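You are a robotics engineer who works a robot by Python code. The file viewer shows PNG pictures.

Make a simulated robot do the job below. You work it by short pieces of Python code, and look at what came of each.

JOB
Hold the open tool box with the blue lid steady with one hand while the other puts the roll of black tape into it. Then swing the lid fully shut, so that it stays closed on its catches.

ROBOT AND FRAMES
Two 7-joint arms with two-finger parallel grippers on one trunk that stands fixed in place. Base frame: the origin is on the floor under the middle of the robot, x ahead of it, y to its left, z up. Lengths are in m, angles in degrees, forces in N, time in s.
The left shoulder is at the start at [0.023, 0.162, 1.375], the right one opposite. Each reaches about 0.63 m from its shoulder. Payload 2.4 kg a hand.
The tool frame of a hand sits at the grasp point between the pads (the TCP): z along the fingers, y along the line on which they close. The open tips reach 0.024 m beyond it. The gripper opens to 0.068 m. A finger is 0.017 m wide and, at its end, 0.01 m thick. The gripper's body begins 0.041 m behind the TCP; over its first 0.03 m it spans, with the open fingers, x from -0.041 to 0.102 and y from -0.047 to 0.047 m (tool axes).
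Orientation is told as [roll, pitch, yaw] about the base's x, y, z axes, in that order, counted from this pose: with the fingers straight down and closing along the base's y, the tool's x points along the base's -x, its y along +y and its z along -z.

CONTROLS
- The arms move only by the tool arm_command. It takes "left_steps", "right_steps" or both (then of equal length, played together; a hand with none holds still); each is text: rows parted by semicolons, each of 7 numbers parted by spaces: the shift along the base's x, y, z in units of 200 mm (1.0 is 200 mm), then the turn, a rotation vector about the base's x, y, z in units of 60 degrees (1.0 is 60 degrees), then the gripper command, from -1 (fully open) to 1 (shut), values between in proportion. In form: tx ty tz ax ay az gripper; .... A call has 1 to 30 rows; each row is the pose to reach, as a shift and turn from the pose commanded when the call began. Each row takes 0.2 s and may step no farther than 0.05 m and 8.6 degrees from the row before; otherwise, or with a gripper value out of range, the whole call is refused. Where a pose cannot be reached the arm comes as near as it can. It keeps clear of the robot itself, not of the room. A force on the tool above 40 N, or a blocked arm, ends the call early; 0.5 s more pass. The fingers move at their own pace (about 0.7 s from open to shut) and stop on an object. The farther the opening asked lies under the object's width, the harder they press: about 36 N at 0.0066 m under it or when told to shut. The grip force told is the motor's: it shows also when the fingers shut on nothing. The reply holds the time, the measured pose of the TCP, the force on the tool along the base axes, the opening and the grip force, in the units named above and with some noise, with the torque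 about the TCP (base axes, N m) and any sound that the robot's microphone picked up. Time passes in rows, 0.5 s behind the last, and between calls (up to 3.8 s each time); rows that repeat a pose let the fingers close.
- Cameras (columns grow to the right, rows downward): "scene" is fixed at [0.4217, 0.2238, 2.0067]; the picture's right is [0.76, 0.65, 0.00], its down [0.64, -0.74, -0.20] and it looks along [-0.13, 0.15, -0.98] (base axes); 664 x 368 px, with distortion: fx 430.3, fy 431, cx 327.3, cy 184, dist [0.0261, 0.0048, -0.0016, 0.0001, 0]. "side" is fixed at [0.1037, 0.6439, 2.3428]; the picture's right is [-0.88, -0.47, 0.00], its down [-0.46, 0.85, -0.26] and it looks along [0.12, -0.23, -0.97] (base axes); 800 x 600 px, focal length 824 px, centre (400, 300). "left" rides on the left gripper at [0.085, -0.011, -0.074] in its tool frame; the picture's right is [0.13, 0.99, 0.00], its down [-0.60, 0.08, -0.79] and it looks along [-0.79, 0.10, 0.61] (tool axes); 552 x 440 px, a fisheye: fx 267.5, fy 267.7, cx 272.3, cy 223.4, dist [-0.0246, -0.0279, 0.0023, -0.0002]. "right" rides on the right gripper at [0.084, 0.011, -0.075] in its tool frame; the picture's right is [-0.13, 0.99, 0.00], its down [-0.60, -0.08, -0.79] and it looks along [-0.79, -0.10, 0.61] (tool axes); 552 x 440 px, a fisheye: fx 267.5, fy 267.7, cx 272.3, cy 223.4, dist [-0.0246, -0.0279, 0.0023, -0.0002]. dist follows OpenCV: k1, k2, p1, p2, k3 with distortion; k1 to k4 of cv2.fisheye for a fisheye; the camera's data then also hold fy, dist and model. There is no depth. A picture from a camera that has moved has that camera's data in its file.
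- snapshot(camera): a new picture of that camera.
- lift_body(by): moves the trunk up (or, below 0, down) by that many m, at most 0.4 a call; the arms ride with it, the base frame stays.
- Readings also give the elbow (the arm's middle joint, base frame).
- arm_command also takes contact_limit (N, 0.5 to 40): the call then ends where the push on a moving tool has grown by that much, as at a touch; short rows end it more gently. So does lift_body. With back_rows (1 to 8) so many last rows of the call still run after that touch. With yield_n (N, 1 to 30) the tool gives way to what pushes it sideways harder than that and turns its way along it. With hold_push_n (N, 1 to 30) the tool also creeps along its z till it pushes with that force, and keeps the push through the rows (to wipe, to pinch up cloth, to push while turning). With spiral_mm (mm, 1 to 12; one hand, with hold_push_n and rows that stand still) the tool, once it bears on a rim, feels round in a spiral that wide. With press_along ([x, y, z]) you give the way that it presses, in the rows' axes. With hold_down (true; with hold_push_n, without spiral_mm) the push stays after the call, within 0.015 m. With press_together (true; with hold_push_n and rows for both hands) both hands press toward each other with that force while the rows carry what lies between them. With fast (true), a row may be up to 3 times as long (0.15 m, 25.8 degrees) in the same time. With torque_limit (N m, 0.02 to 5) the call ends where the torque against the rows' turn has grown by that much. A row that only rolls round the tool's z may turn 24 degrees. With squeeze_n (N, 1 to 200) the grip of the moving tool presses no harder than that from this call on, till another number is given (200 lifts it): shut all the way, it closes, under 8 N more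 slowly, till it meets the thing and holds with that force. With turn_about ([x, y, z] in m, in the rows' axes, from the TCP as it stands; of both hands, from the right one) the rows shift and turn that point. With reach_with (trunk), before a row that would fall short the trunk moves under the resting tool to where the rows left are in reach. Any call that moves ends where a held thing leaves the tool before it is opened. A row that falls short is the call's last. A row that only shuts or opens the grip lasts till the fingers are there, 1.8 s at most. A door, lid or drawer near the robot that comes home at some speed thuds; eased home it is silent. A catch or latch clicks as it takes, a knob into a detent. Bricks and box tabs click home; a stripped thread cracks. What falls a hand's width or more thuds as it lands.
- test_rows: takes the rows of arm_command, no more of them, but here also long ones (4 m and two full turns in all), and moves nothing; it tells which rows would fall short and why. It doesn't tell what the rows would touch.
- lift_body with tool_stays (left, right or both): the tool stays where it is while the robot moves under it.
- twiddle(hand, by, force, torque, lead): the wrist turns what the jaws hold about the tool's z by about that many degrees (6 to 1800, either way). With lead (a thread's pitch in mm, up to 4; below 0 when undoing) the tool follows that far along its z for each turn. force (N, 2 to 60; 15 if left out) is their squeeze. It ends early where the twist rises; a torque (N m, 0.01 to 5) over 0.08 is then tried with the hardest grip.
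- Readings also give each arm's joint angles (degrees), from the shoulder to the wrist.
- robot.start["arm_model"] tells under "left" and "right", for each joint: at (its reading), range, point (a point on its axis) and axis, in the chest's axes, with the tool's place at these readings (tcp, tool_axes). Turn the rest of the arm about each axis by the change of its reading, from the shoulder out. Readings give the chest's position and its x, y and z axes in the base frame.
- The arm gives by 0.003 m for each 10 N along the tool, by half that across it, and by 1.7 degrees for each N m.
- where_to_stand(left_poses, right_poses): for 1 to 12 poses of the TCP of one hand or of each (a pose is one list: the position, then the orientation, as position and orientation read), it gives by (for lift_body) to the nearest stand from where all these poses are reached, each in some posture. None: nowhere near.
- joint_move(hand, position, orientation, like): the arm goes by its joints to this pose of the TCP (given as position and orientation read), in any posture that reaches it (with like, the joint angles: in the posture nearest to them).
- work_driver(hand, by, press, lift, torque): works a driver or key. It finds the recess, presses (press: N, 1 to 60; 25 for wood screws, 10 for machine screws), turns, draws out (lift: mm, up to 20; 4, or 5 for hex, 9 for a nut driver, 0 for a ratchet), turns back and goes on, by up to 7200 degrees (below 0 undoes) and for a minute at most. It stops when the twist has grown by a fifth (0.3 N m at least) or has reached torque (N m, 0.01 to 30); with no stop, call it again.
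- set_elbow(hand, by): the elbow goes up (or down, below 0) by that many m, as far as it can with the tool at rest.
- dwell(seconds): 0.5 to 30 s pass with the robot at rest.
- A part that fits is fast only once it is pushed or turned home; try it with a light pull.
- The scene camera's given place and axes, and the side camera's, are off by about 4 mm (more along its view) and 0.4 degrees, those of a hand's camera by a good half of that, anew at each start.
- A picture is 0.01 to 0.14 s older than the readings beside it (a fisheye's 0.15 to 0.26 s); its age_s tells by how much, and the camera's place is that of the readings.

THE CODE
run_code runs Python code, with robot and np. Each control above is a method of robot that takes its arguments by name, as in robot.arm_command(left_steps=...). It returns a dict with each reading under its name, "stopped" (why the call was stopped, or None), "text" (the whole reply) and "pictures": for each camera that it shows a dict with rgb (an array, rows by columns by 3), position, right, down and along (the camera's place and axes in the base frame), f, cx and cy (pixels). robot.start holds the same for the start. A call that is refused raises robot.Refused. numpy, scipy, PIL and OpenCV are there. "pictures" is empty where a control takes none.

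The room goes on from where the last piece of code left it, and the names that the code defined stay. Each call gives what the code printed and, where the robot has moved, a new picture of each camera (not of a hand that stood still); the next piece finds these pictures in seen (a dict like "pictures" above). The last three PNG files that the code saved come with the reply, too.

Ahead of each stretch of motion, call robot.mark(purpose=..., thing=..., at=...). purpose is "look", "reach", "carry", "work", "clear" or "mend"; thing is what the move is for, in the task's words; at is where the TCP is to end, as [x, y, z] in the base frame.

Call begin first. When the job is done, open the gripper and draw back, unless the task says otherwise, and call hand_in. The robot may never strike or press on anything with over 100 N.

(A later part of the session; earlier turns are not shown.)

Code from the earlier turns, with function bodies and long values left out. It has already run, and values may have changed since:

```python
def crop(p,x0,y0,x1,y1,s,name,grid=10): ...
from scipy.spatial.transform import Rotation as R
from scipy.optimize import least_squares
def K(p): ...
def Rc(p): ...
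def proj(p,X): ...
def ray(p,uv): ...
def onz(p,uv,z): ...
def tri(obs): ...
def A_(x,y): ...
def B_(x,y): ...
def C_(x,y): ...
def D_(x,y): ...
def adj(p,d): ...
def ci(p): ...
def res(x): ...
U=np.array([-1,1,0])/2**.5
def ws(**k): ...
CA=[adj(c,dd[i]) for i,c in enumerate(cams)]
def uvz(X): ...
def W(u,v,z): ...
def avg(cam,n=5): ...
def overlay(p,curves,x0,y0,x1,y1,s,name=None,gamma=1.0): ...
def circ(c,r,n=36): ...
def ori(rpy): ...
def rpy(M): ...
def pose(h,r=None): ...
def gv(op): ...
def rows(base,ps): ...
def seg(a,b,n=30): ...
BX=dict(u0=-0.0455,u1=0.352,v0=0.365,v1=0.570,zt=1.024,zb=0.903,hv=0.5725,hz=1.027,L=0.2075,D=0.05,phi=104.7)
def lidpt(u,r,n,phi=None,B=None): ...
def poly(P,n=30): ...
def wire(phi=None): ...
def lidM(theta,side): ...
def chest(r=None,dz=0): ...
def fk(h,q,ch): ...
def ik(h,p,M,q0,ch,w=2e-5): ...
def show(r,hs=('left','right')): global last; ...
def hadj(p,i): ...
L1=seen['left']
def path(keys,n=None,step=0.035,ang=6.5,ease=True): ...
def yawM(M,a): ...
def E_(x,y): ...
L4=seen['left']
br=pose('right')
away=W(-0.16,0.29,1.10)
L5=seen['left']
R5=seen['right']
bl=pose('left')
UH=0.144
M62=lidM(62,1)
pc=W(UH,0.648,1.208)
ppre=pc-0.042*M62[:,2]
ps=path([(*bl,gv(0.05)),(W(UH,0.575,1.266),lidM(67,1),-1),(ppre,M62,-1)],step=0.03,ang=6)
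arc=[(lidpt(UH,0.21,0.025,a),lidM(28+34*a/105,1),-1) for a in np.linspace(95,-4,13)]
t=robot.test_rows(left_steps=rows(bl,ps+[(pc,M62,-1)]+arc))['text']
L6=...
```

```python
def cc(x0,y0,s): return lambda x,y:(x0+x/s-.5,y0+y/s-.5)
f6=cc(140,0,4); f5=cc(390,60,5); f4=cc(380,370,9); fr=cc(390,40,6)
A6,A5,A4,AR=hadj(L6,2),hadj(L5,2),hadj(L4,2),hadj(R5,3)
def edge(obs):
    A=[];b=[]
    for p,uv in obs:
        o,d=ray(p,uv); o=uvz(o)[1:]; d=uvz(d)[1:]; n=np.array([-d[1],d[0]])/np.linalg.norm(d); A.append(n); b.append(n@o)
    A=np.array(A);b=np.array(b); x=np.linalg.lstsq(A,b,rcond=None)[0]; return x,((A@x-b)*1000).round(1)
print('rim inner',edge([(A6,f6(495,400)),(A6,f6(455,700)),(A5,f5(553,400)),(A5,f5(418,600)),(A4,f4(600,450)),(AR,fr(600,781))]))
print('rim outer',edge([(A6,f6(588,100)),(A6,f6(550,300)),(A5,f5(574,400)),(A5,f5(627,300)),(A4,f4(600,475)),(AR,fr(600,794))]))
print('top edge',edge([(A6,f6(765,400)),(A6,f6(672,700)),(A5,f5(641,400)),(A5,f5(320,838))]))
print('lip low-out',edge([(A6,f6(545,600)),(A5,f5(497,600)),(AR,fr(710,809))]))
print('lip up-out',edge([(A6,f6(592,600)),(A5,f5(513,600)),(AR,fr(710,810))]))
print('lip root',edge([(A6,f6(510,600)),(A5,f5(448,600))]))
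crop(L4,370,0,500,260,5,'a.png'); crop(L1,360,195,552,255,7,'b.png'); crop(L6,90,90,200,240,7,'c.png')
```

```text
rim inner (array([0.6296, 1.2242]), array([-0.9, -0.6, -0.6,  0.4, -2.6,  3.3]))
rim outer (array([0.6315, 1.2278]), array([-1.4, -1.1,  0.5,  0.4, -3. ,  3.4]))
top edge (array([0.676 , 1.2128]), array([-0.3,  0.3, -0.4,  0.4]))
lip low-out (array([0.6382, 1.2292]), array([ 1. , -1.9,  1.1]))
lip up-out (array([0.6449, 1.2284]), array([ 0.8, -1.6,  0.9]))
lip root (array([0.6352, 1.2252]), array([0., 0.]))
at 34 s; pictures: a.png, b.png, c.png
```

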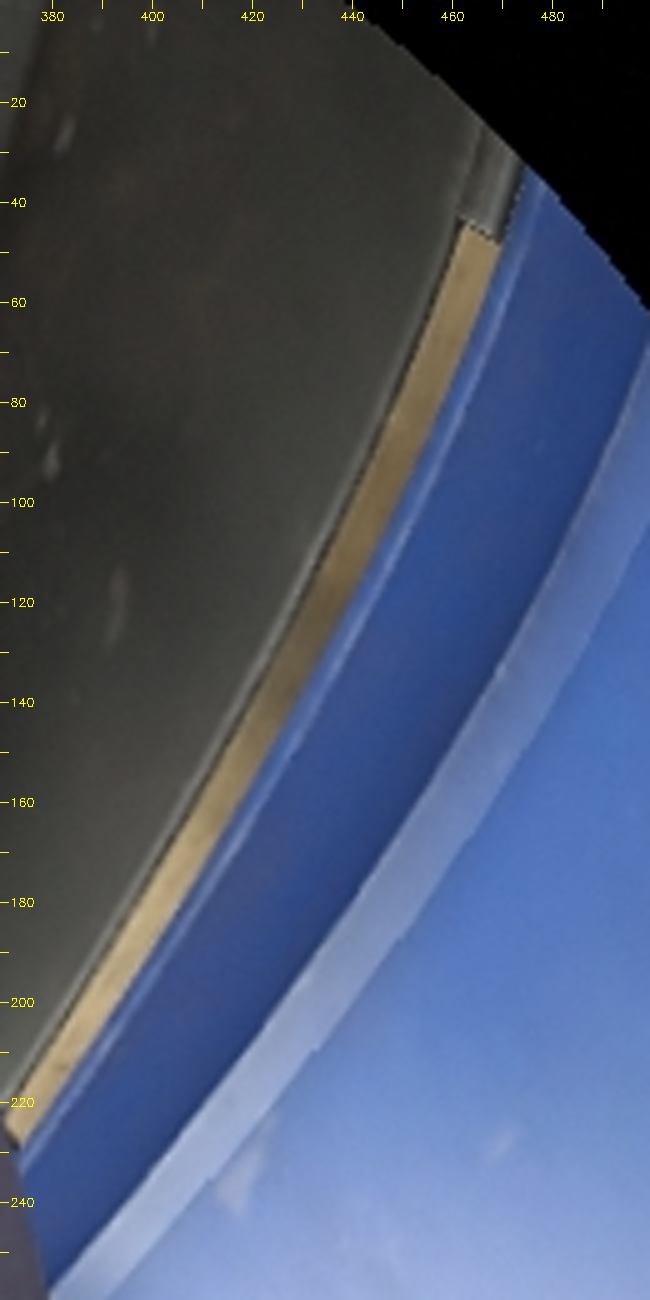

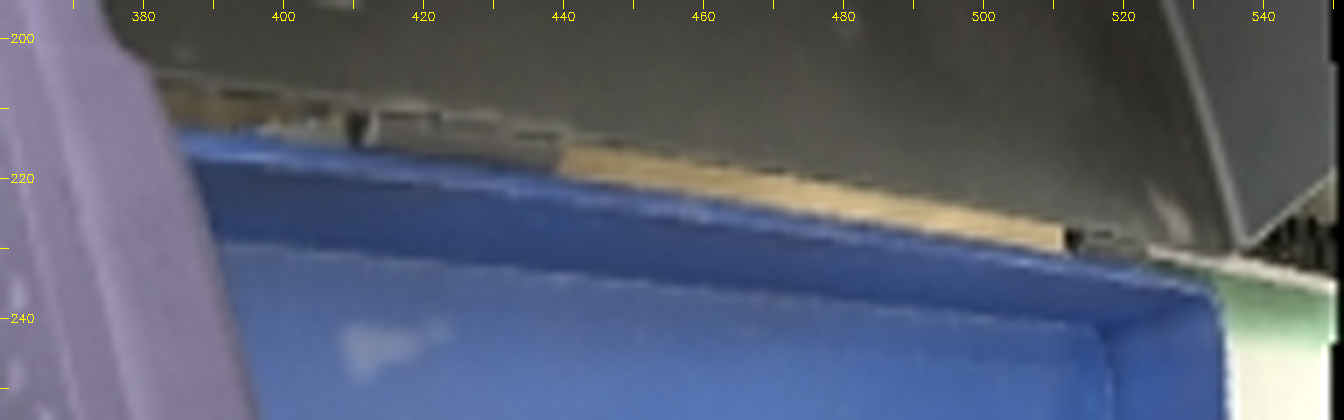

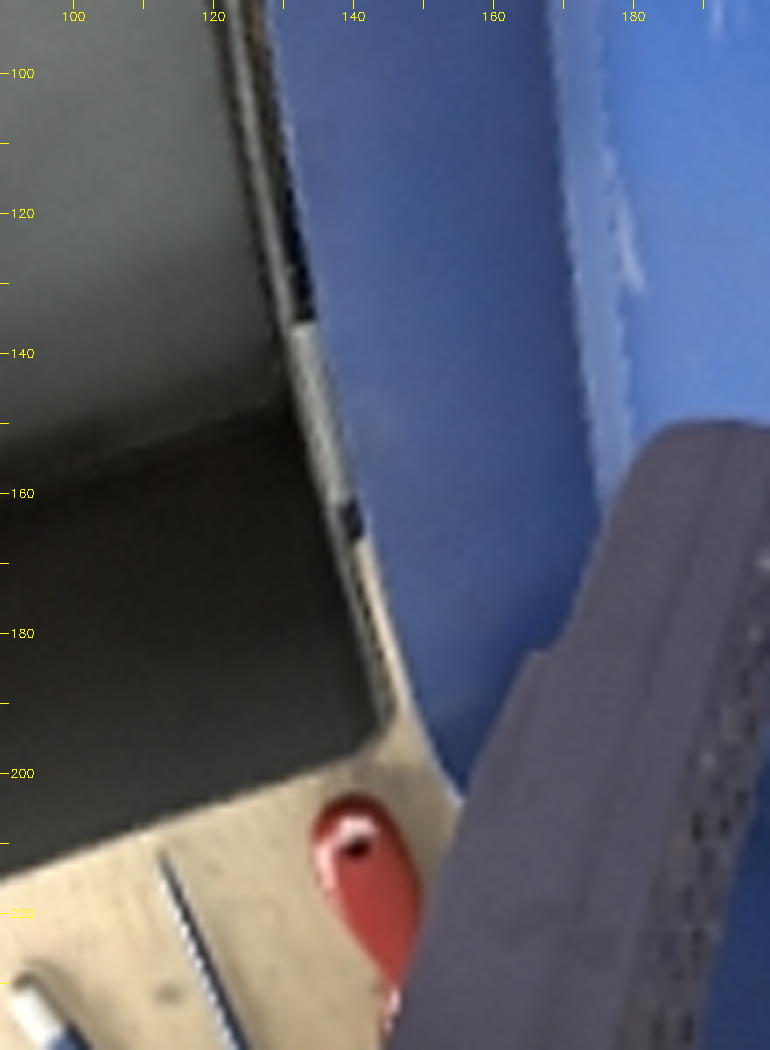

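```python
BX.update(v0=0.3665,v1=0.571,hv=0.5755,hz=1.024,L=0.209,D=0.047,phi=105.4,zt=1.023,u0=-0.046,u1=0.354)
def theta(a): return float(np.interp(a,[0,12,40,75,105],[24,25,38,55,62]))
def cage(a,ov=0.016):
    th=theta(a); M=lidM(th,1); d0=0.025-ov-0.024*abs(np.sin(np.radians(a-th)))
    return (lidpt(UH,0.209,0.024,a)-d0*M[:,2],M,-1)
for a in(105,95,85,70,50,30,12): print(a,uvz(cage(a)[0]))
bl=pose('left'); c0=cage(104.5)
ps=[(bl[0]+(c0[0]-bl[0])*f,c0[1],-1) for f in(0.3,0.7,1.0)]
print(robot.test_rows(left_steps=rows(bl,ps+[cage(a) for a in np.linspace(100,-5,20)]))['text'])
robot.mark(purpose='reach',thing='blue lid',at=c0[0].tolist())
r=robot.arm_command(left_steps=rows(bl,ps),contact_limit=5); show(r,['left'])
if r['stopped'] is None:
    robot.mark(purpose='work',thing='blue lid',at=cage(0,0.0)[0].tolist())
    bl=pose('left')
    r=robot.arm_command(left_steps=rows(bl,[cage(a) for a in(102.5,99.5,96,92,88,85)])); show(r,['left'])
```

```text
105 [0.144  0.6562 1.2132]
95 [0.144  0.6201 1.2259]
85 [0.144  0.5824 1.2325]
70 [0.144  0.5255 1.23  ]
50 [0.144  0.4551 1.2036]
30 [0.144  0.4002 1.1535]
12 [0.144  0.3728 1.0925]
left hand would fall short: row 16 (row 16: joint 4 at its end (1 is at the shoulder); short by 0.02 m and 3.0 degrees; another posture of the arm reaches the last pose; with reach_with the robot looks for a place from which the rows are in reach)
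stopped: None t 36.1
left uvz [0.1447 0.6549 1.2152] rpy [28.0, 0.3, -45.0] F(uvz) [-0.1  0.4 -0.2] open 0.0654 grip 0.0 q [55.8, 68.3, -34.1, 47.4, 57.0, -70.9, -73.0] elbow [0.1821 0.3538 1.3474]
chest [0.0075, 0.0038, 1.3852] ["left joints allow a turn about the tool's z of: [100.0, -280.0]"]
stopped: None t 38.0
left uvz [0.1441 0.5805 1.233 ] rpy [32.9, -0.3, -44.9] F(uvz) [-0.3  3.   2.8] open 0.0658 grip 1.8 q [28.6, 101.1, -41.1, 92.4, 73.8, -53.1, -38.6] elbow [0.2652 0.3018 1.4181]
chest [0.007, 0.0037, 1.3853] ["left joints allow a turn about the tool's z of: [130.0, -210.0]"]
at 38 s; pictures: scene, left, side
```

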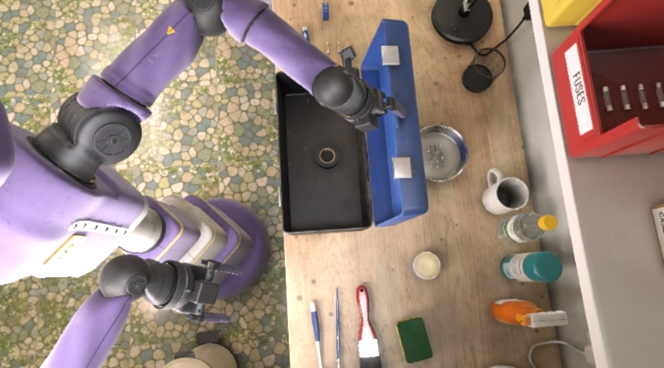

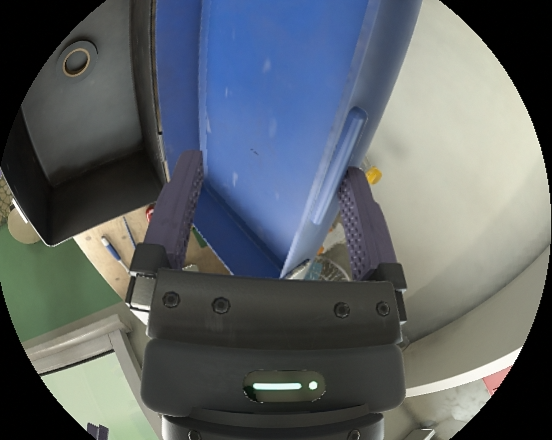

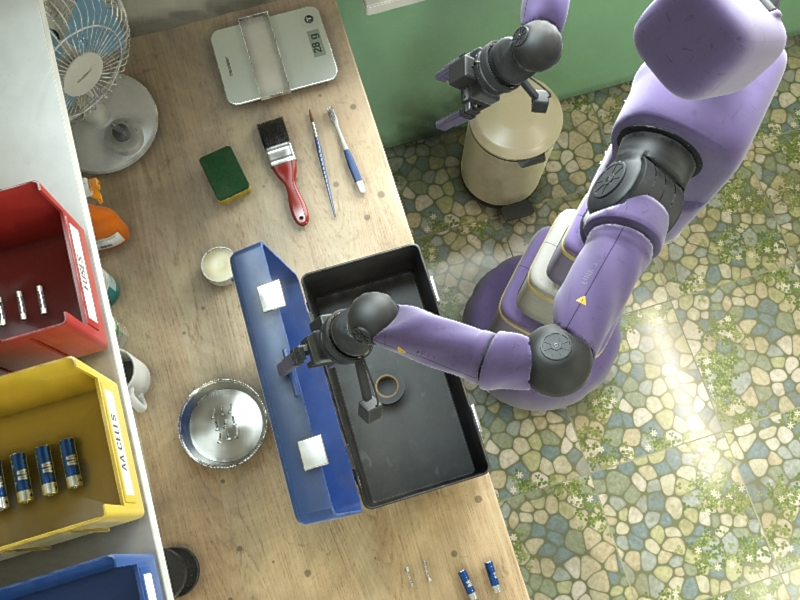

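```python
L7=seen['left']
bl=pose('left')
def cage2(a,TH,lean=0,ov=0.016):
    th=float(np.interp(a,[0,12,40,75,105],TH)); M=lidM(th,1); d0=0.025-ov-0.024*abs(np.sin(np.radians(a-th)))
    le=lean*np.interp(a,[40,85],[1,0]); M=M@R.from_euler('y',le,degrees=True).as_matrix()
    return (lidpt(UH,0.209,0.024,a)-d0*M[:,2],M,-1)
for TH in([24,25,38,55,62],[28,30,42,55,62],[22,22,30,54,62]):
    for lean in(0,-15,15):
        print(TH,lean,robot.test_rows(left_steps=rows(bl,[cage2(a,TH,lean) for a in np.linspace(81,-3,22)]))['text'][:170])
for a in (89,91,93):
    print(a,proj(CA[1],[lidpt(0.042,0.213,0.003,a),lidpt(0.267,0.213,0.003,a)]).round(1).tolist())
```

```text
[24, 25, 38, 55, 62] 0 every row is in reach
[24, 25, 38, 55, 62] -15 every row is in reach
[24, 25, 38, 55, 62] 15 every row is in reach
[28, 30, 42, 55, 62] 0 every row is in reach
[28, 30, 42, 55, 62] -15 every row is in reach
[28, 30, 42, 55, 62] 15 every row is in reach
[22, 22, 30, 54, 62] 0 every row is in reach
[22, 22, 30, 54, 62] -15 every row is in reach
[22, 22, 30, 54, 62] 15 every row is in reach
89 [[294.0, 288.6], [338.3, 444.9]]
91 [[288.9, 290.1], [332.9, 446.6]]
93 [[283.7, 291.7], [327.5, 448.3]]
at 38 s; pictures: scene, side
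```

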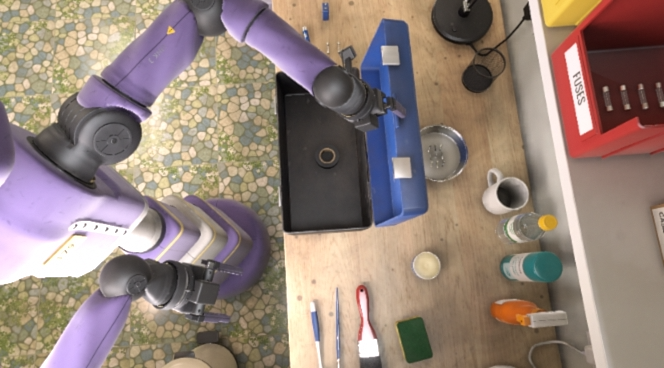

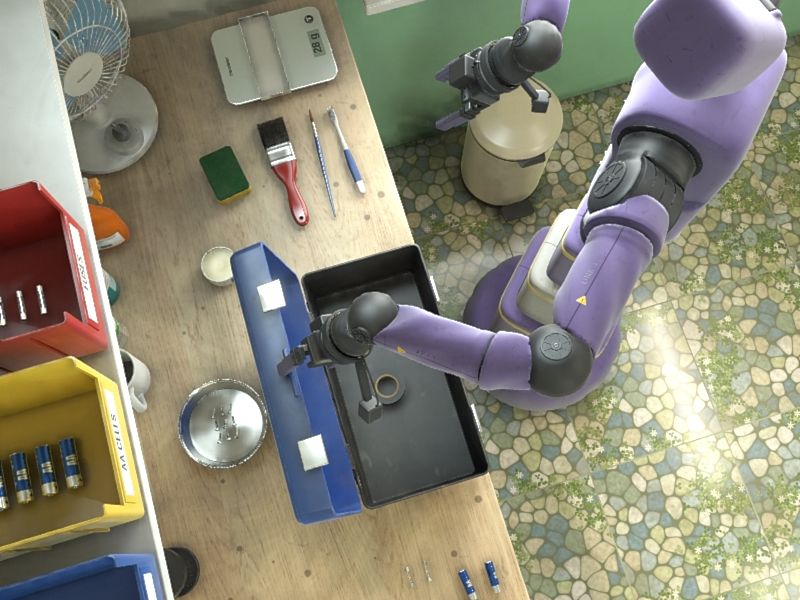

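```python
def lidang(p,obs):
    f=lambda x:(proj(p,[lidpt(0.042,0.213,0.002,x[0]),lidpt(0.267,0.213,0.002,x[0])])-obs).ravel()
    s=least_squares(f,[90.]); return s.x[0],s.fun.round(1)
print(lidang(CA[1],np.array([[272,295],[313,452]])),lidang(CA[0],np.array([[401.5,167.5],[390,55]])))
print('before',lidang(CA[1],np.array([[255,301.5],[296,457]])))
A7=hadj(L7,2)
overlay(A7,wire(98),140,0,440,300,4,'a.png',0.8)
crop(seen['side'],220,260,420,480,5,'b.png')
R7=robot.snapshot(camera='right')['pictures']['right']; crop(R7,400,100,552,280,6,'c.png')
```

```text
(np.float64(98.26338623806677), array([-0.9,  0.8,  1.3,  0.5])) (np.float64(98.84795436071875), array([ 0.4, -0.1, -0.4,  0.3]))
before (np.float64(105.01871207627164), array([-0.3,  0.2,  0.9,  1.3]))
at 38 s; pictures: a.png, b.png, c.png
```

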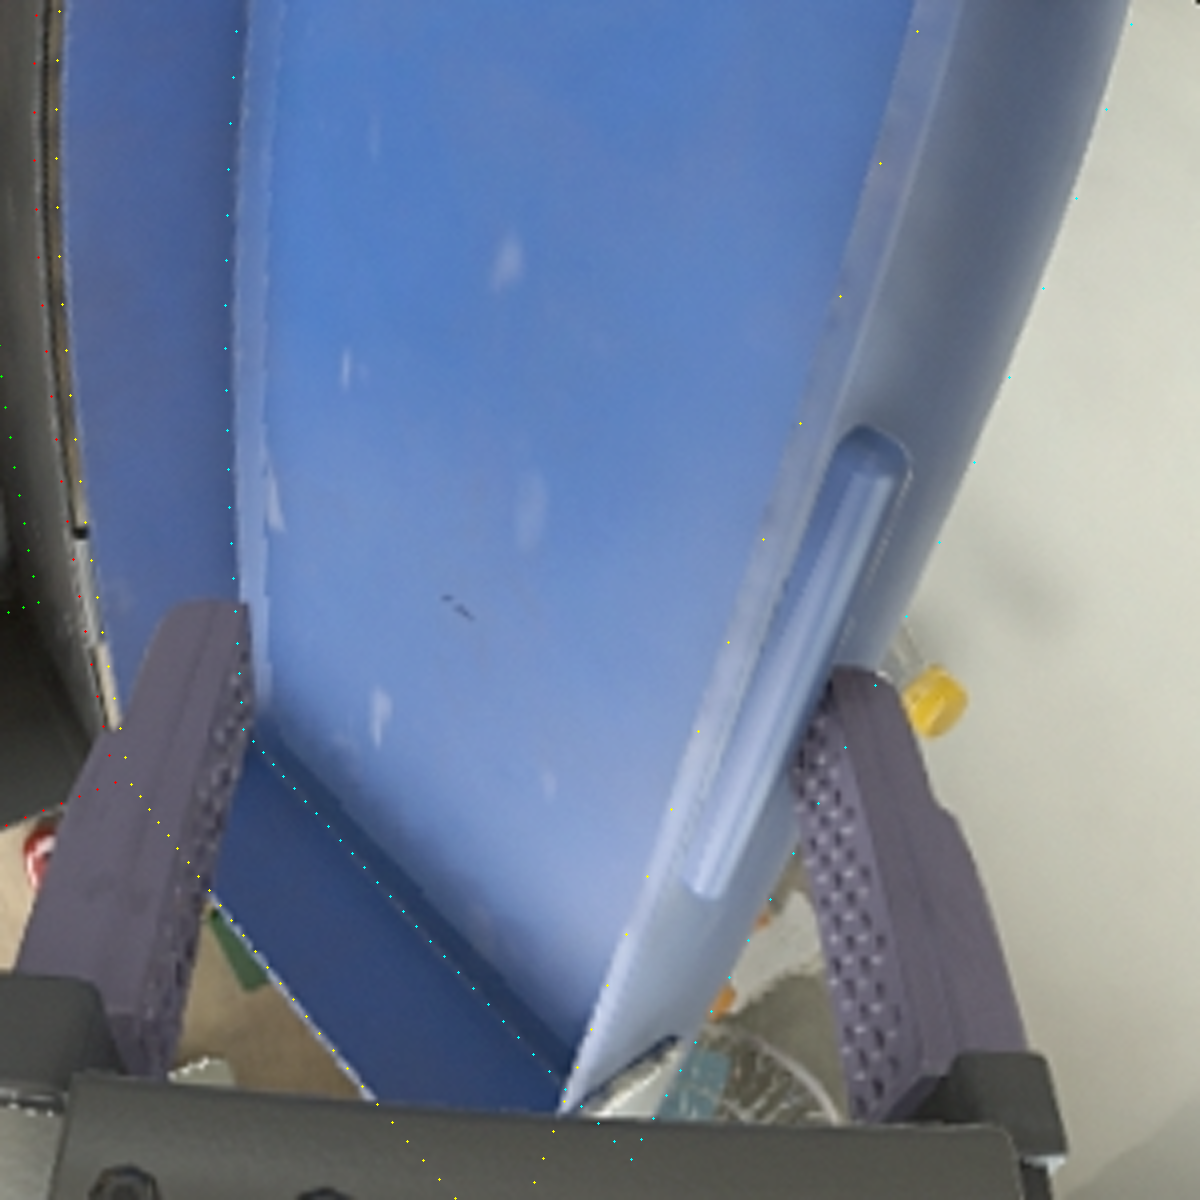

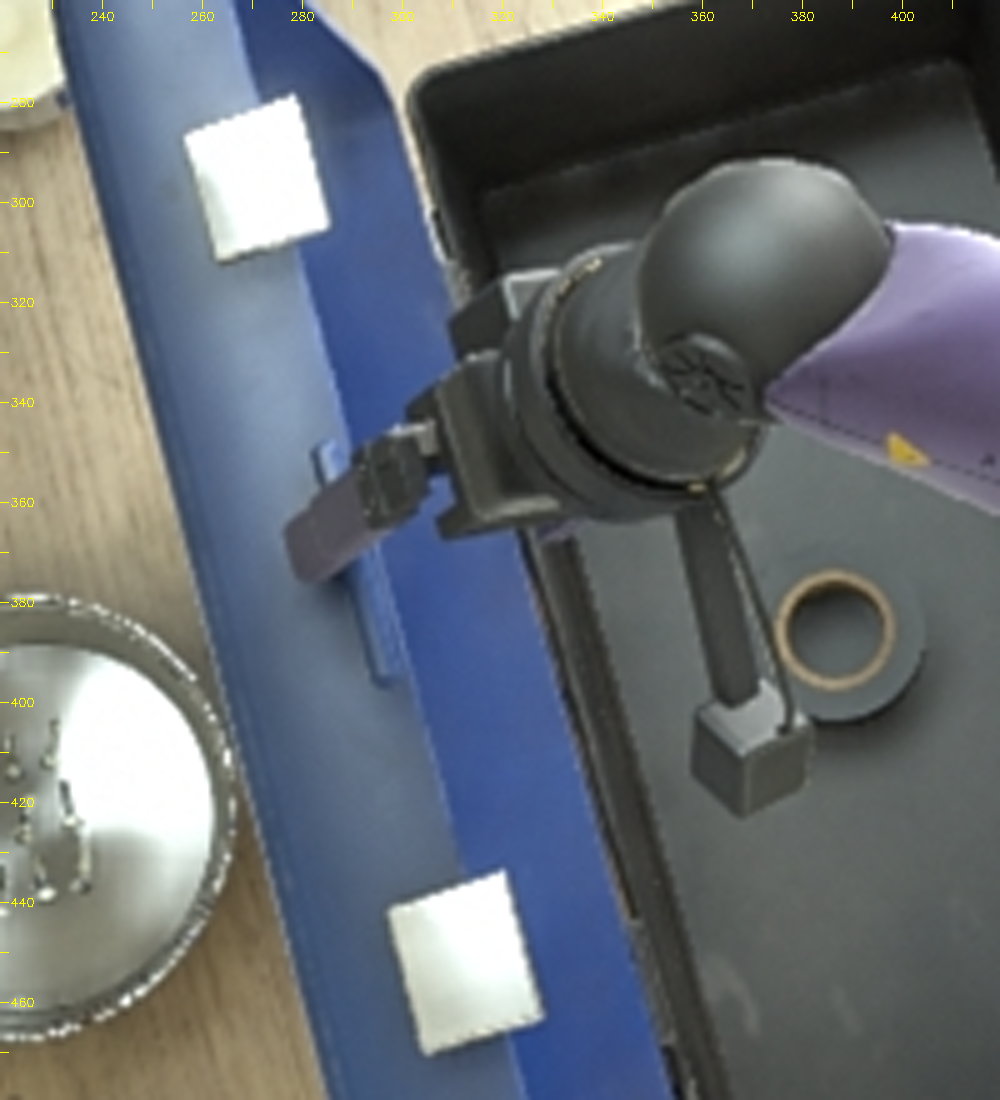

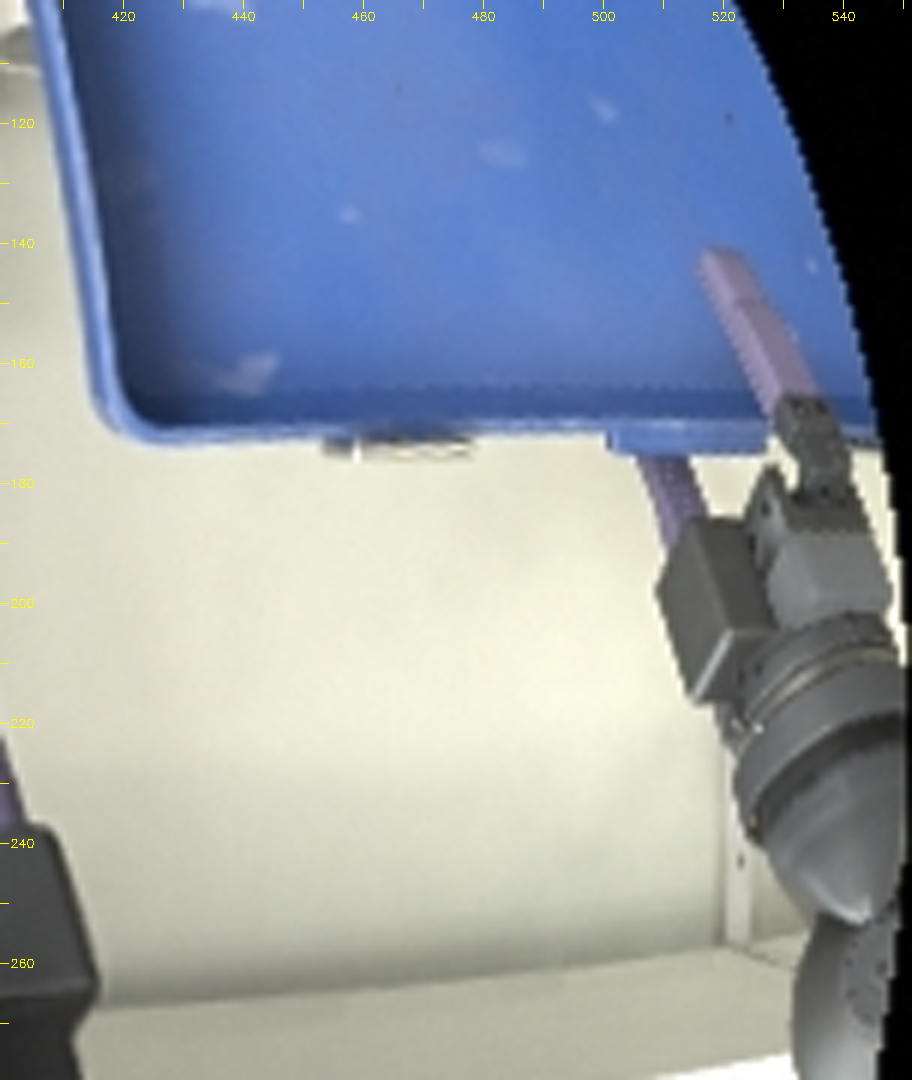

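```python
def tip(Ft,th):
    M=lidM(th,1); return (Ft-0.025*M[:,2]-0.033*M[:,1],M,-1)
def hook(a,th,s=0.02,gap=0.0):
    M=lidM(th,1); return tip(lidpt(UH,0.207,0.048,a)+s*M[:,2]+gap*M[:,1],th)
bl=pose('left')
ps=[tip(lidpt(UH,0.215,0.026,98.3),59),tip(lidpt(UH,0.217,0.042,98.3),63),tip(lidpt(UH,0.214,0.056,98.3),66)]
for a,th in((98.3,68),(105.4,68)):
    print(uvz(hook(a,th,gap=0.004)[0]),robot.test_rows(left_steps=rows(bl,ps+[hook(a,th,gap=0.004)]))['text'])
robot.mark(purpose='mend',thing='blue lid',at=hook(98.3,68,gap=0.004)[0].tolist())
r=robot.arm_command(left_steps=rows(bl,ps)); show(r,['left'])
```

```text
[0.144  0.6241 1.2157] every row is in reach
[0.144  0.648  1.2046] every row is in reach
stopped: None t 39.2
left uvz [0.145  0.6214 1.2365] rpy [23.9, 0.3, -45.1] F(uvz) [0.8 0.1 0. ] open 0.0657 grip 0.0 q [45.3, 75.6, -26.1, 63.4, 61.6, -80.4, -65.6] elbow [0.2102 0.3422 1.3515]
chest [0.0067, 0.0036, 1.3853] ["left joints allow a turn about the tool's z of: [100.0, -290.0]"]
at 39 s; pictures: scene, left, side
```

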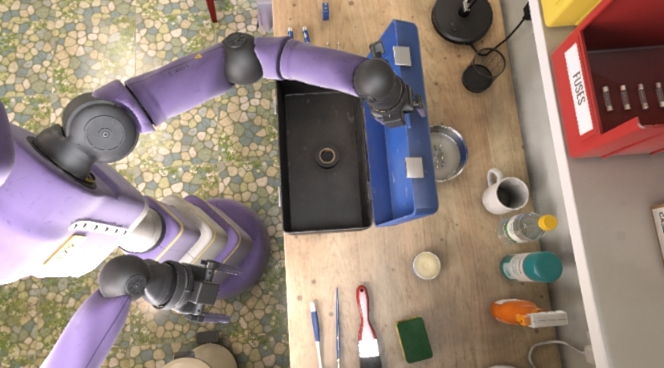

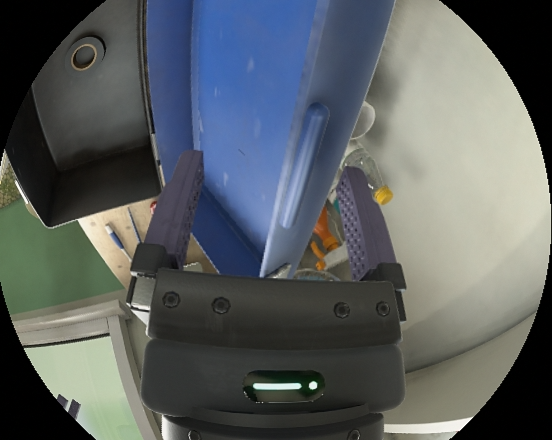

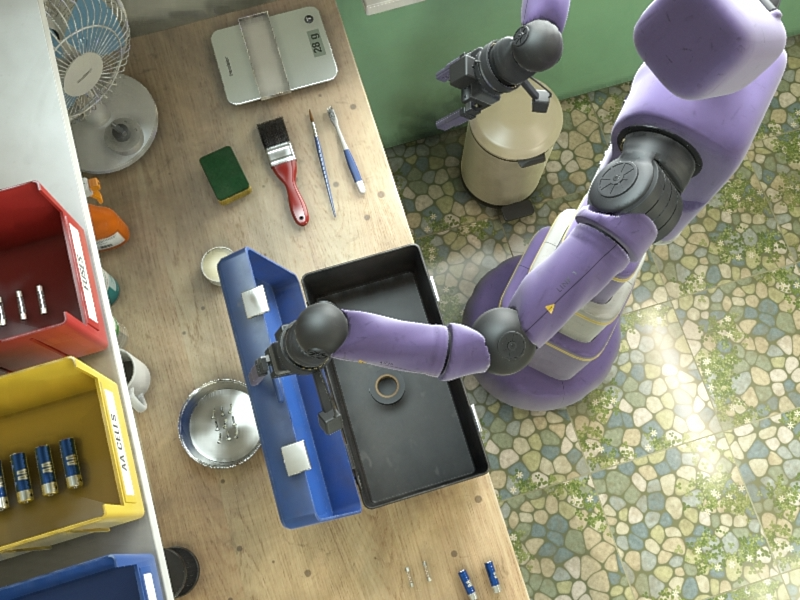

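```python
def support(a,th,s,gap=0.0):
    M=lidM(th,1); Ft=lidpt(UH,0.209,0.0,a)+s*M[:,2]-gap*M[:,1]
    return (Ft-0.025*M[:,2]+0.033*M[:,1],M,-1)
LP=np.vstack([seg(np.array(a),np.array(b),12) for a,b in[((.203,0),(.209,0)),((.209,0),(.208,.048)),((.208,.048),(.2,.052)),((.2,.052),(.15,.052)),((.209,.004),(.216,.004)),((.216,.004),(.216,.012)),((.203,0),(.203,.046)),((.203,.046),(.15,.046))]])
def intool(pz,a,P=LP):
    X=np.array([lidpt(UH,r_,n_,a) for r_,n_ in P]); return (X-pz[0])@pz[1]
def free(pz,a):
    Q=intool(pz,a); e=np.abs(Q[:,1]); d=Q[:,2]
    return not np.any(((e>0.0332)&(e<0.047)&(d<0.025))|((d<-0.041)&(e<0.047)))
def TH(a): return float(np.interp(a,[0,12,30,50,70,85,105.4],[22,24,34,48,61,66,69]))
def swing(a):
    h=hook(a,TH(a),s=np.interp(a,[75,105.4],[0.026,0.021]),gap=0.002)
    s=support(a,TH(a),np.interp(a,[8,30,70],[0.011,0.022,0.032]))
    w=np.interp(a,[58,82],[1,0]); return (h[0]*(1-w)+s[0]*w,h[1],-1)
angs=[103.5,100,95,90,85,80,75,70,65,60,55,50,45,40,35,30,25,21,17,14,12]
for a in angs:
    pz=swing(a); fr_=[x for x in np.arange(a-12,a+12,0.25) if free(pz,x)]
    run=[x for x in fr_ if abs(x-a)<9]
    print(a,uvz(pz[0]),'free',min(run),max(run),'far overlap',round(0.025-intool(pz,max(run),[(.207,.048)])[0,2],4),'near overlap',round(0.025-intool(pz,min(run),[(.209,0)])[0,2],4),'deepest',intool(pz,a)[:,2].min().round(4))
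bl=pose('left')
ps0=[hook(105.4,68,s=-0.010,gap=0.0),hook(105.4,69,s=-0.002,gap=0.008),hook(105.4,69,s=0.012,gap=0.008),hook(105.4,69,s=0.021,gap=0.006)]
print([uvz(p[0]) for p in ps0])
print(robot.test_rows(left_steps=rows(bl,ps0+[swing(a) for a in angs+[8,4,0,-3]]))['text'])
```

```text
103.5 [0.144  0.6403 1.2063] free 97.75 104.0 far overlap 0.0199 near overlap 0.0614 deepest -0.0288
100 [0.144  0.6288 1.2109] free 93.25 100.5 far overlap 0.0206 near overlap 0.0606 deepest -0.0277
95 [0.144  0.6118 1.2163] free 89.0 95.5 far overlap 0.0215 near overlap 0.0558 deepest -0.026
90 [0.144  0.5944 1.2201] free 84.5 90.25 far overlap 0.023 near overlap 0.0514 deepest -0.0242
85 [0.144  0.5767 1.2224] free 80.0 85.0 far overlap 0.0244 near overlap 0.0471 deepest -0.0222
80 [0.144  0.56   1.2239] free 75.75 80.5 far overlap 0.0236 near overlap 0.043 deepest -0.0201
75 [0.144  0.5449 1.2252] free 71.75 76.5 far overlap 0.0217 near overlap 0.0386 deepest -0.0174
70 [0.144  0.5297 1.2247] free 68.0 72.25 far overlap 0.021 near overlap 0.0348 deepest -0.015
65 [0.144  0.5146 1.2228] free 64.0 68.25 far overlap 0.0192 near overlap 0.0321 deepest -0.0131
60 [0.144  0.4995 1.2195] free 59.75 64.0 far overlap 0.018 near overlap 0.0298 deepest -0.0113
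55 [0.144  0.4834 1.2133] free 55.25 59.25 far overlap 0.018 near overlap 0.0282 deepest -0.01
50 [0.144  0.467  1.2047] free 50.25 54.25 far overlap 0.0187 near overlap 0.027 deepest -0.0089
45 [0.144  0.4514 1.1948] free 45.0 49.0 far overlap 0.0194 near overlap 0.0258 deepest -0.0077
40 [0.144  0.4367 1.1836] free 40.0 44.0 far overlap 0.0197 near overlap 0.0245 deepest -0.0067
35 [0.144  0.423  1.1711] free 35.0 38.75 far overlap 0.0204 near overlap 0.0232 deepest -0.0058
30 [0.144  0.4105 1.1575] free 30.0 33.75 far overlap 0.0207 near overlap 0.022 deepest -0.0048
25 [0.144  0.3985 1.1434] free 25.0 28.5 far overlap 0.0208 near overlap 0.0195 deepest -0.0028
21 [0.144  0.3898 1.1314] free 21.0 24.25 far overlap 0.0208 near overlap 0.0175 deepest -0.0011
17 [0.144  0.382  1.1188] free 17.0 20.25 far overlap 0.0207 near overlap 0.0155 deepest 0.0006
14 [0.144  0.3768 1.1091] free 14.0 17.0 far overlap 0.0206 near overlap 0.014 deepest 0.0018
12 [0.144  0.3735 1.1025] free 12.0 15.0 far overlap 0.0205 near overlap 0.013 deepest 0.0027
[array([0.144 , 0.633 , 1.2309]), array([0.144 , 0.6437, 1.2271]), array([0.144 , 0.6487, 1.214 ]), array([0.144 , 0.6501, 1.2049])]
every row is in reach
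at 39 s; pictures: scene, side
```

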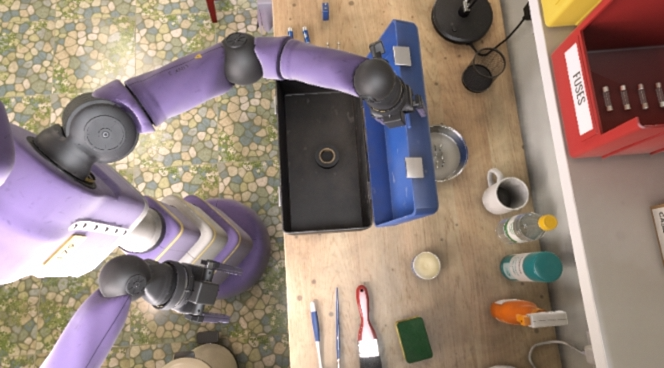

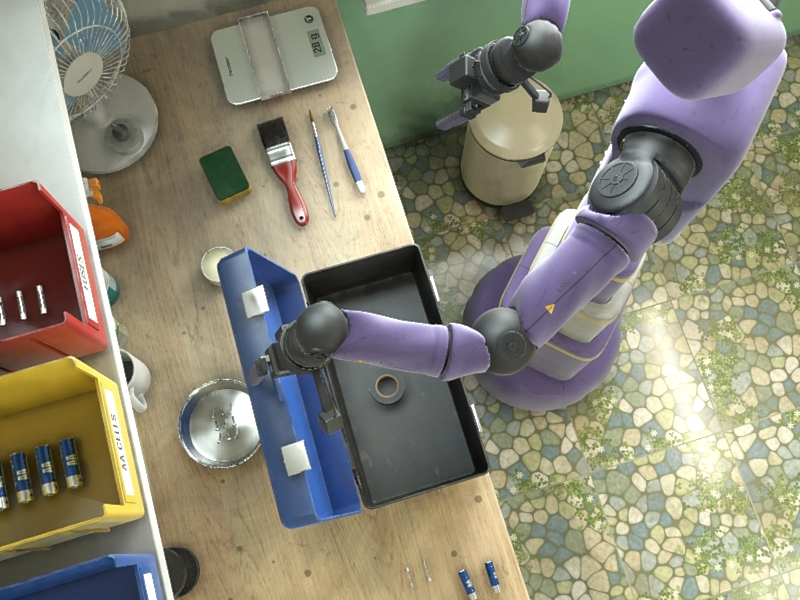

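```python
robot.mark(purpose='mend',thing='blue lid',at=ps0[-1][0].tolist())
r=robot.arm_command(left_steps=rows(bl,ps0)); show(r,['left'])
if r['stopped'] is None and np.linalg.norm(r['left_force'])<4 and np.linalg.norm(pose('left')[0]-ps0[-1][0])<0.005:
    robot.mark(purpose='work',thing='blue lid',at=W(UH,0.352,1.058).tolist())
    bl=pose('left')
    r=robot.arm_command(left_steps=rows(bl,[swing(a) for a in[104.5,102,98,93,88,83,78,73,68,63,58,53,48,44,42]])); show(r,['left'])
    L8=robot.snapshot(camera='left')['pictures']['left']
    overlay(hadj(L8,2),wire(42),140,0,440,300,4,'a.png',0.8)
```

```text
stopped: None t 40.8
left uvz [0.1453 0.6524 1.2052] rpy [20.9, 0.0, -45.1] F(uvz) [-1.3  0.5  0.2] open 0.0657 grip 0.0 q [66.3, 60.0, -30.9, 30.3, 48.9, -76.0, -83.5] elbow [0.1508 0.3654 1.3517]
chest [0.0074, 0.0038, 1.3852] ["left joints allow a turn about the tool's z of: [90.0, -260.0]"]
stopped: None t 44.2
left uvz [0.1437 0.4383 1.1852] rpy [47.6, -0.4, -44.9] F(uvz) [ 1.1 -1.  -1.5] open 0.0656 grip 0.6 q [37.3, 116.9, -81.9, 140.7, 8.2, -55.5, 29.6] elbow [0.2922 0.2576 1.4588]
chest [0.0061, 0.0042, 1.3848] ["left joints allow a turn about the tool's z of: [270.0, -210.0]"]
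at 44 s; pictures: scene, left, side, a.png
```

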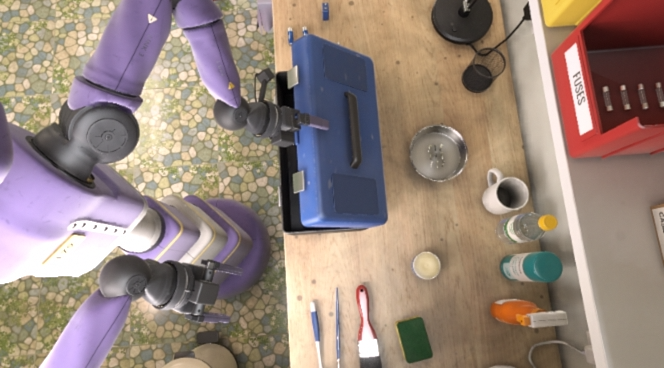

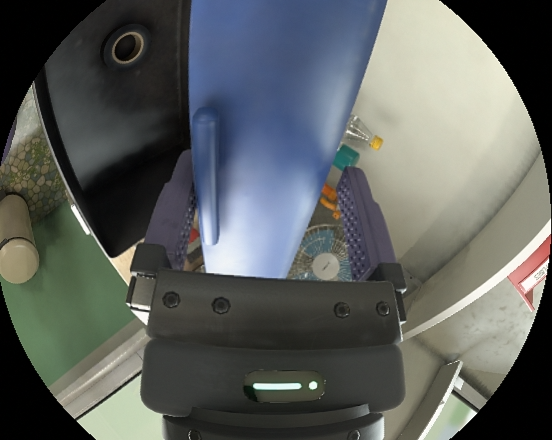

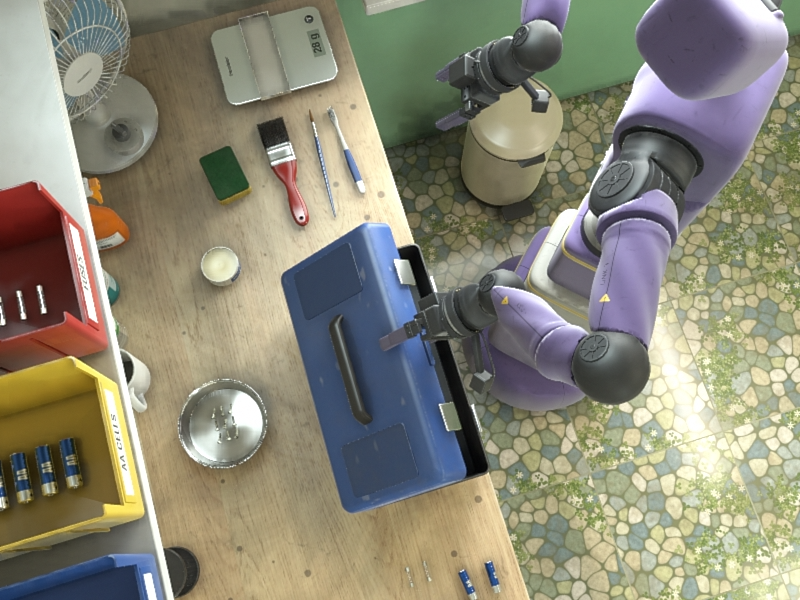

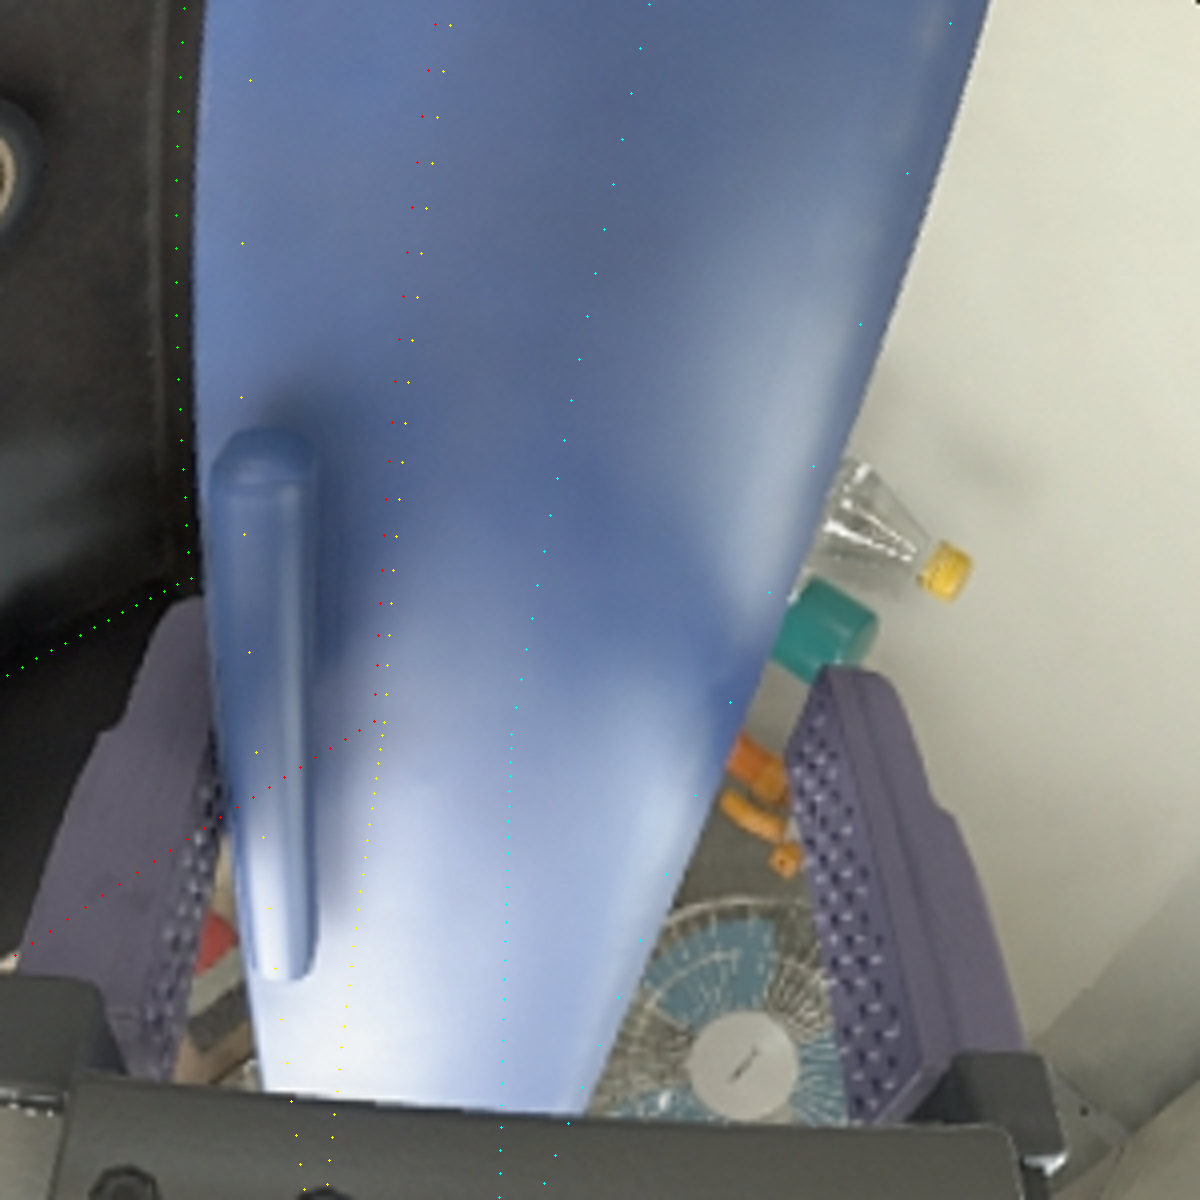

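```python
pl_,Ml_=pose('left')
for nm,p in(('raw',L8),('adj',hadj(L8,2))):
    print(nm,((proj(p,[pl_+Ml_@x for x in([.0085,-.0328,.024],[.0085,.0328,.024],[-.0085,.0328,.024])])-[140,0]+.5)*4).round(0).tolist(),'seen (248,603),(825,665),(785,750)')
def onu(p,uv,u):
    o,d=ray(p,uv); return o+d*(u-o@U)/(d@U)
A8=hadj(L8,2)
# ends of the lip's outer face
for nm,p,a,b_ in(('L6',A6,(582,410),(500,868)),('L7',A7,(872,465),(706,893)),('L8',A8,(265,470),(283,978))):
    o,d1=ray(p,f6(*a)); _,d2=ray(p,f6(*b_)); d1=uvz(d1);d2=uvz(d2);o=uvz(o)
    d1/=np.linalg.norm(d1[1:]); d2/=np.linalg.norm(d2[1:]); k=0.068/(d1[0]-d2[0]); X=o+k*(d1+d2)/2
    print(nm,k,X,'radius',np.hypot(X[1]-BX['hv'],X[2]-BX['hz']),'ang',np.degrees(np.arctan2(X[2]-BX['hz'],BX['hv']-X[1])))
bl=pose('left')
print(robot.test_rows(left_steps=rows(bl,[swing(a) for a in[40,36,32,28,24,20,16,13,10.5,9,6,3,0,-3]]))['text'])
overlay(A8,wire(42),10,60,170,290,5,'a.png',0.7)
```

```text
raw [[255.0, 583.0], [802.0, 639.0], [764.0, 737.0]] seen (248,603),(825,665),(785,750)
adj [[250.0, 584.0], [793.0, 639.0], [756.0, 737.0]] seen (248,603),(825,665),(785,750)
L6 0.09142960815026765 [0.1509 0.6362 1.2309] radius 0.21560230471521324 ang 106.341813993707
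L7 0.09723752079880701 [0.1518 0.6115 1.2359] radius 0.21490105482100189 ang 99.63042748004226
L8 0.06944191976558253 [0.1534 0.4152 1.1731] radius 0.21887953913151292 ang 42.932474715437074
every row is in reach
at 44 s; pictures: scene, side, a.png
```

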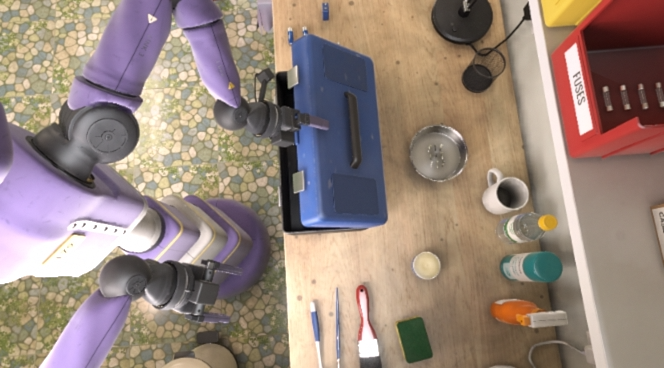

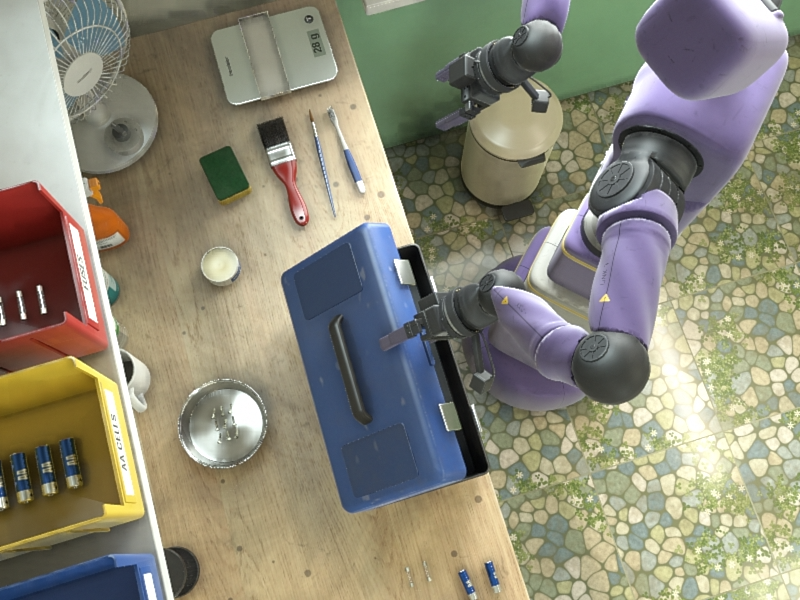

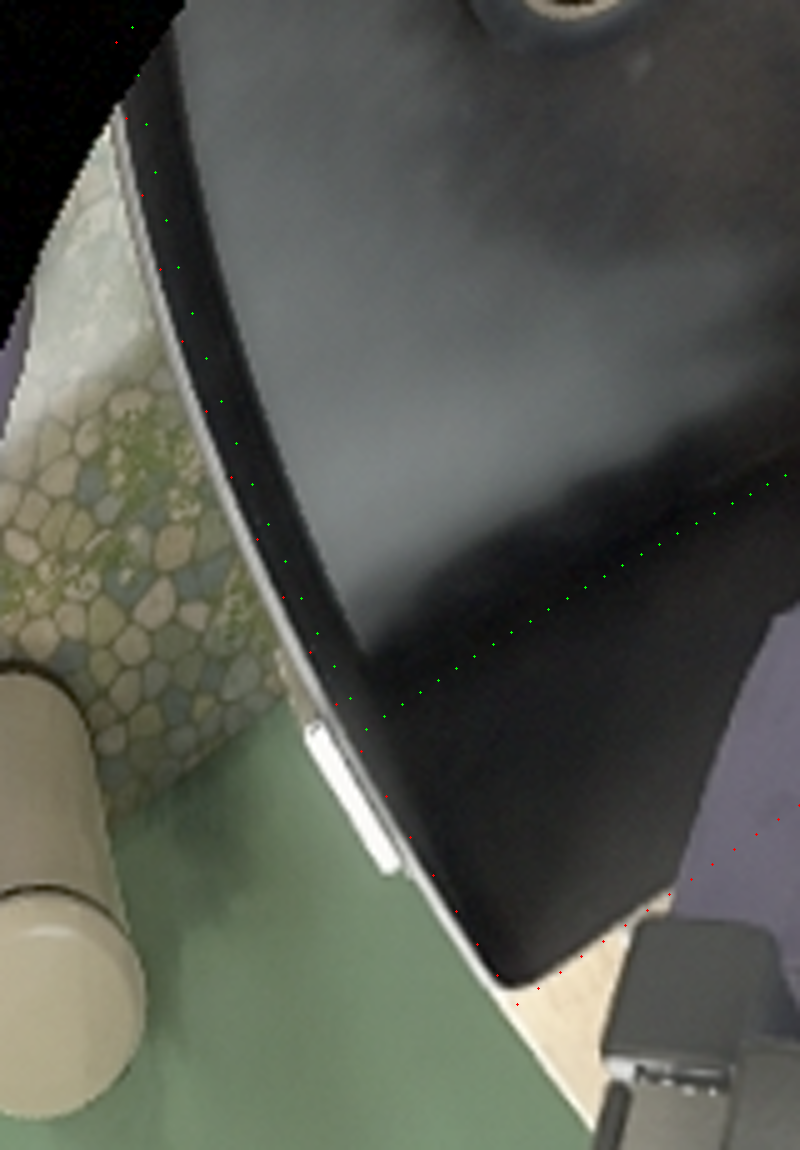

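```python
bl=pose('left')
robot.mark(purpose='work',thing='blue lid',at=W(UH,0.352,1.058).tolist())
r=robot.arm_command(left_steps=rows(bl,[swing(a) for a in[40,36,32,28,24,20,16,12.5,9.5,7.5]])); show(r,['left'])
L9=robot.snapshot(camera='left')['pictures']['left']
overlay(hadj(L9,2),wire(7.5),110,0,410,300,4,'a.png',0.7)
```

```text
stopped: None t 46.5
left uvz [0.143  0.3691 1.0895] rpy [66.7, 0.1, -44.9] F(uvz) [-0.9  0.8 -2.5] open 0.0657 grip 1.2 q [25.1, 81.1, -109.2, 128.5, -35.9, -101.0, 57.0] elbow [0.2515 0.3099 1.328 ]
chest [0.0077, 0.0028, 1.384] ["left joints allow a turn about the tool's z of: [230.0, -110.0]"]
at 47 s; pictures: scene, left, side, a.png
```

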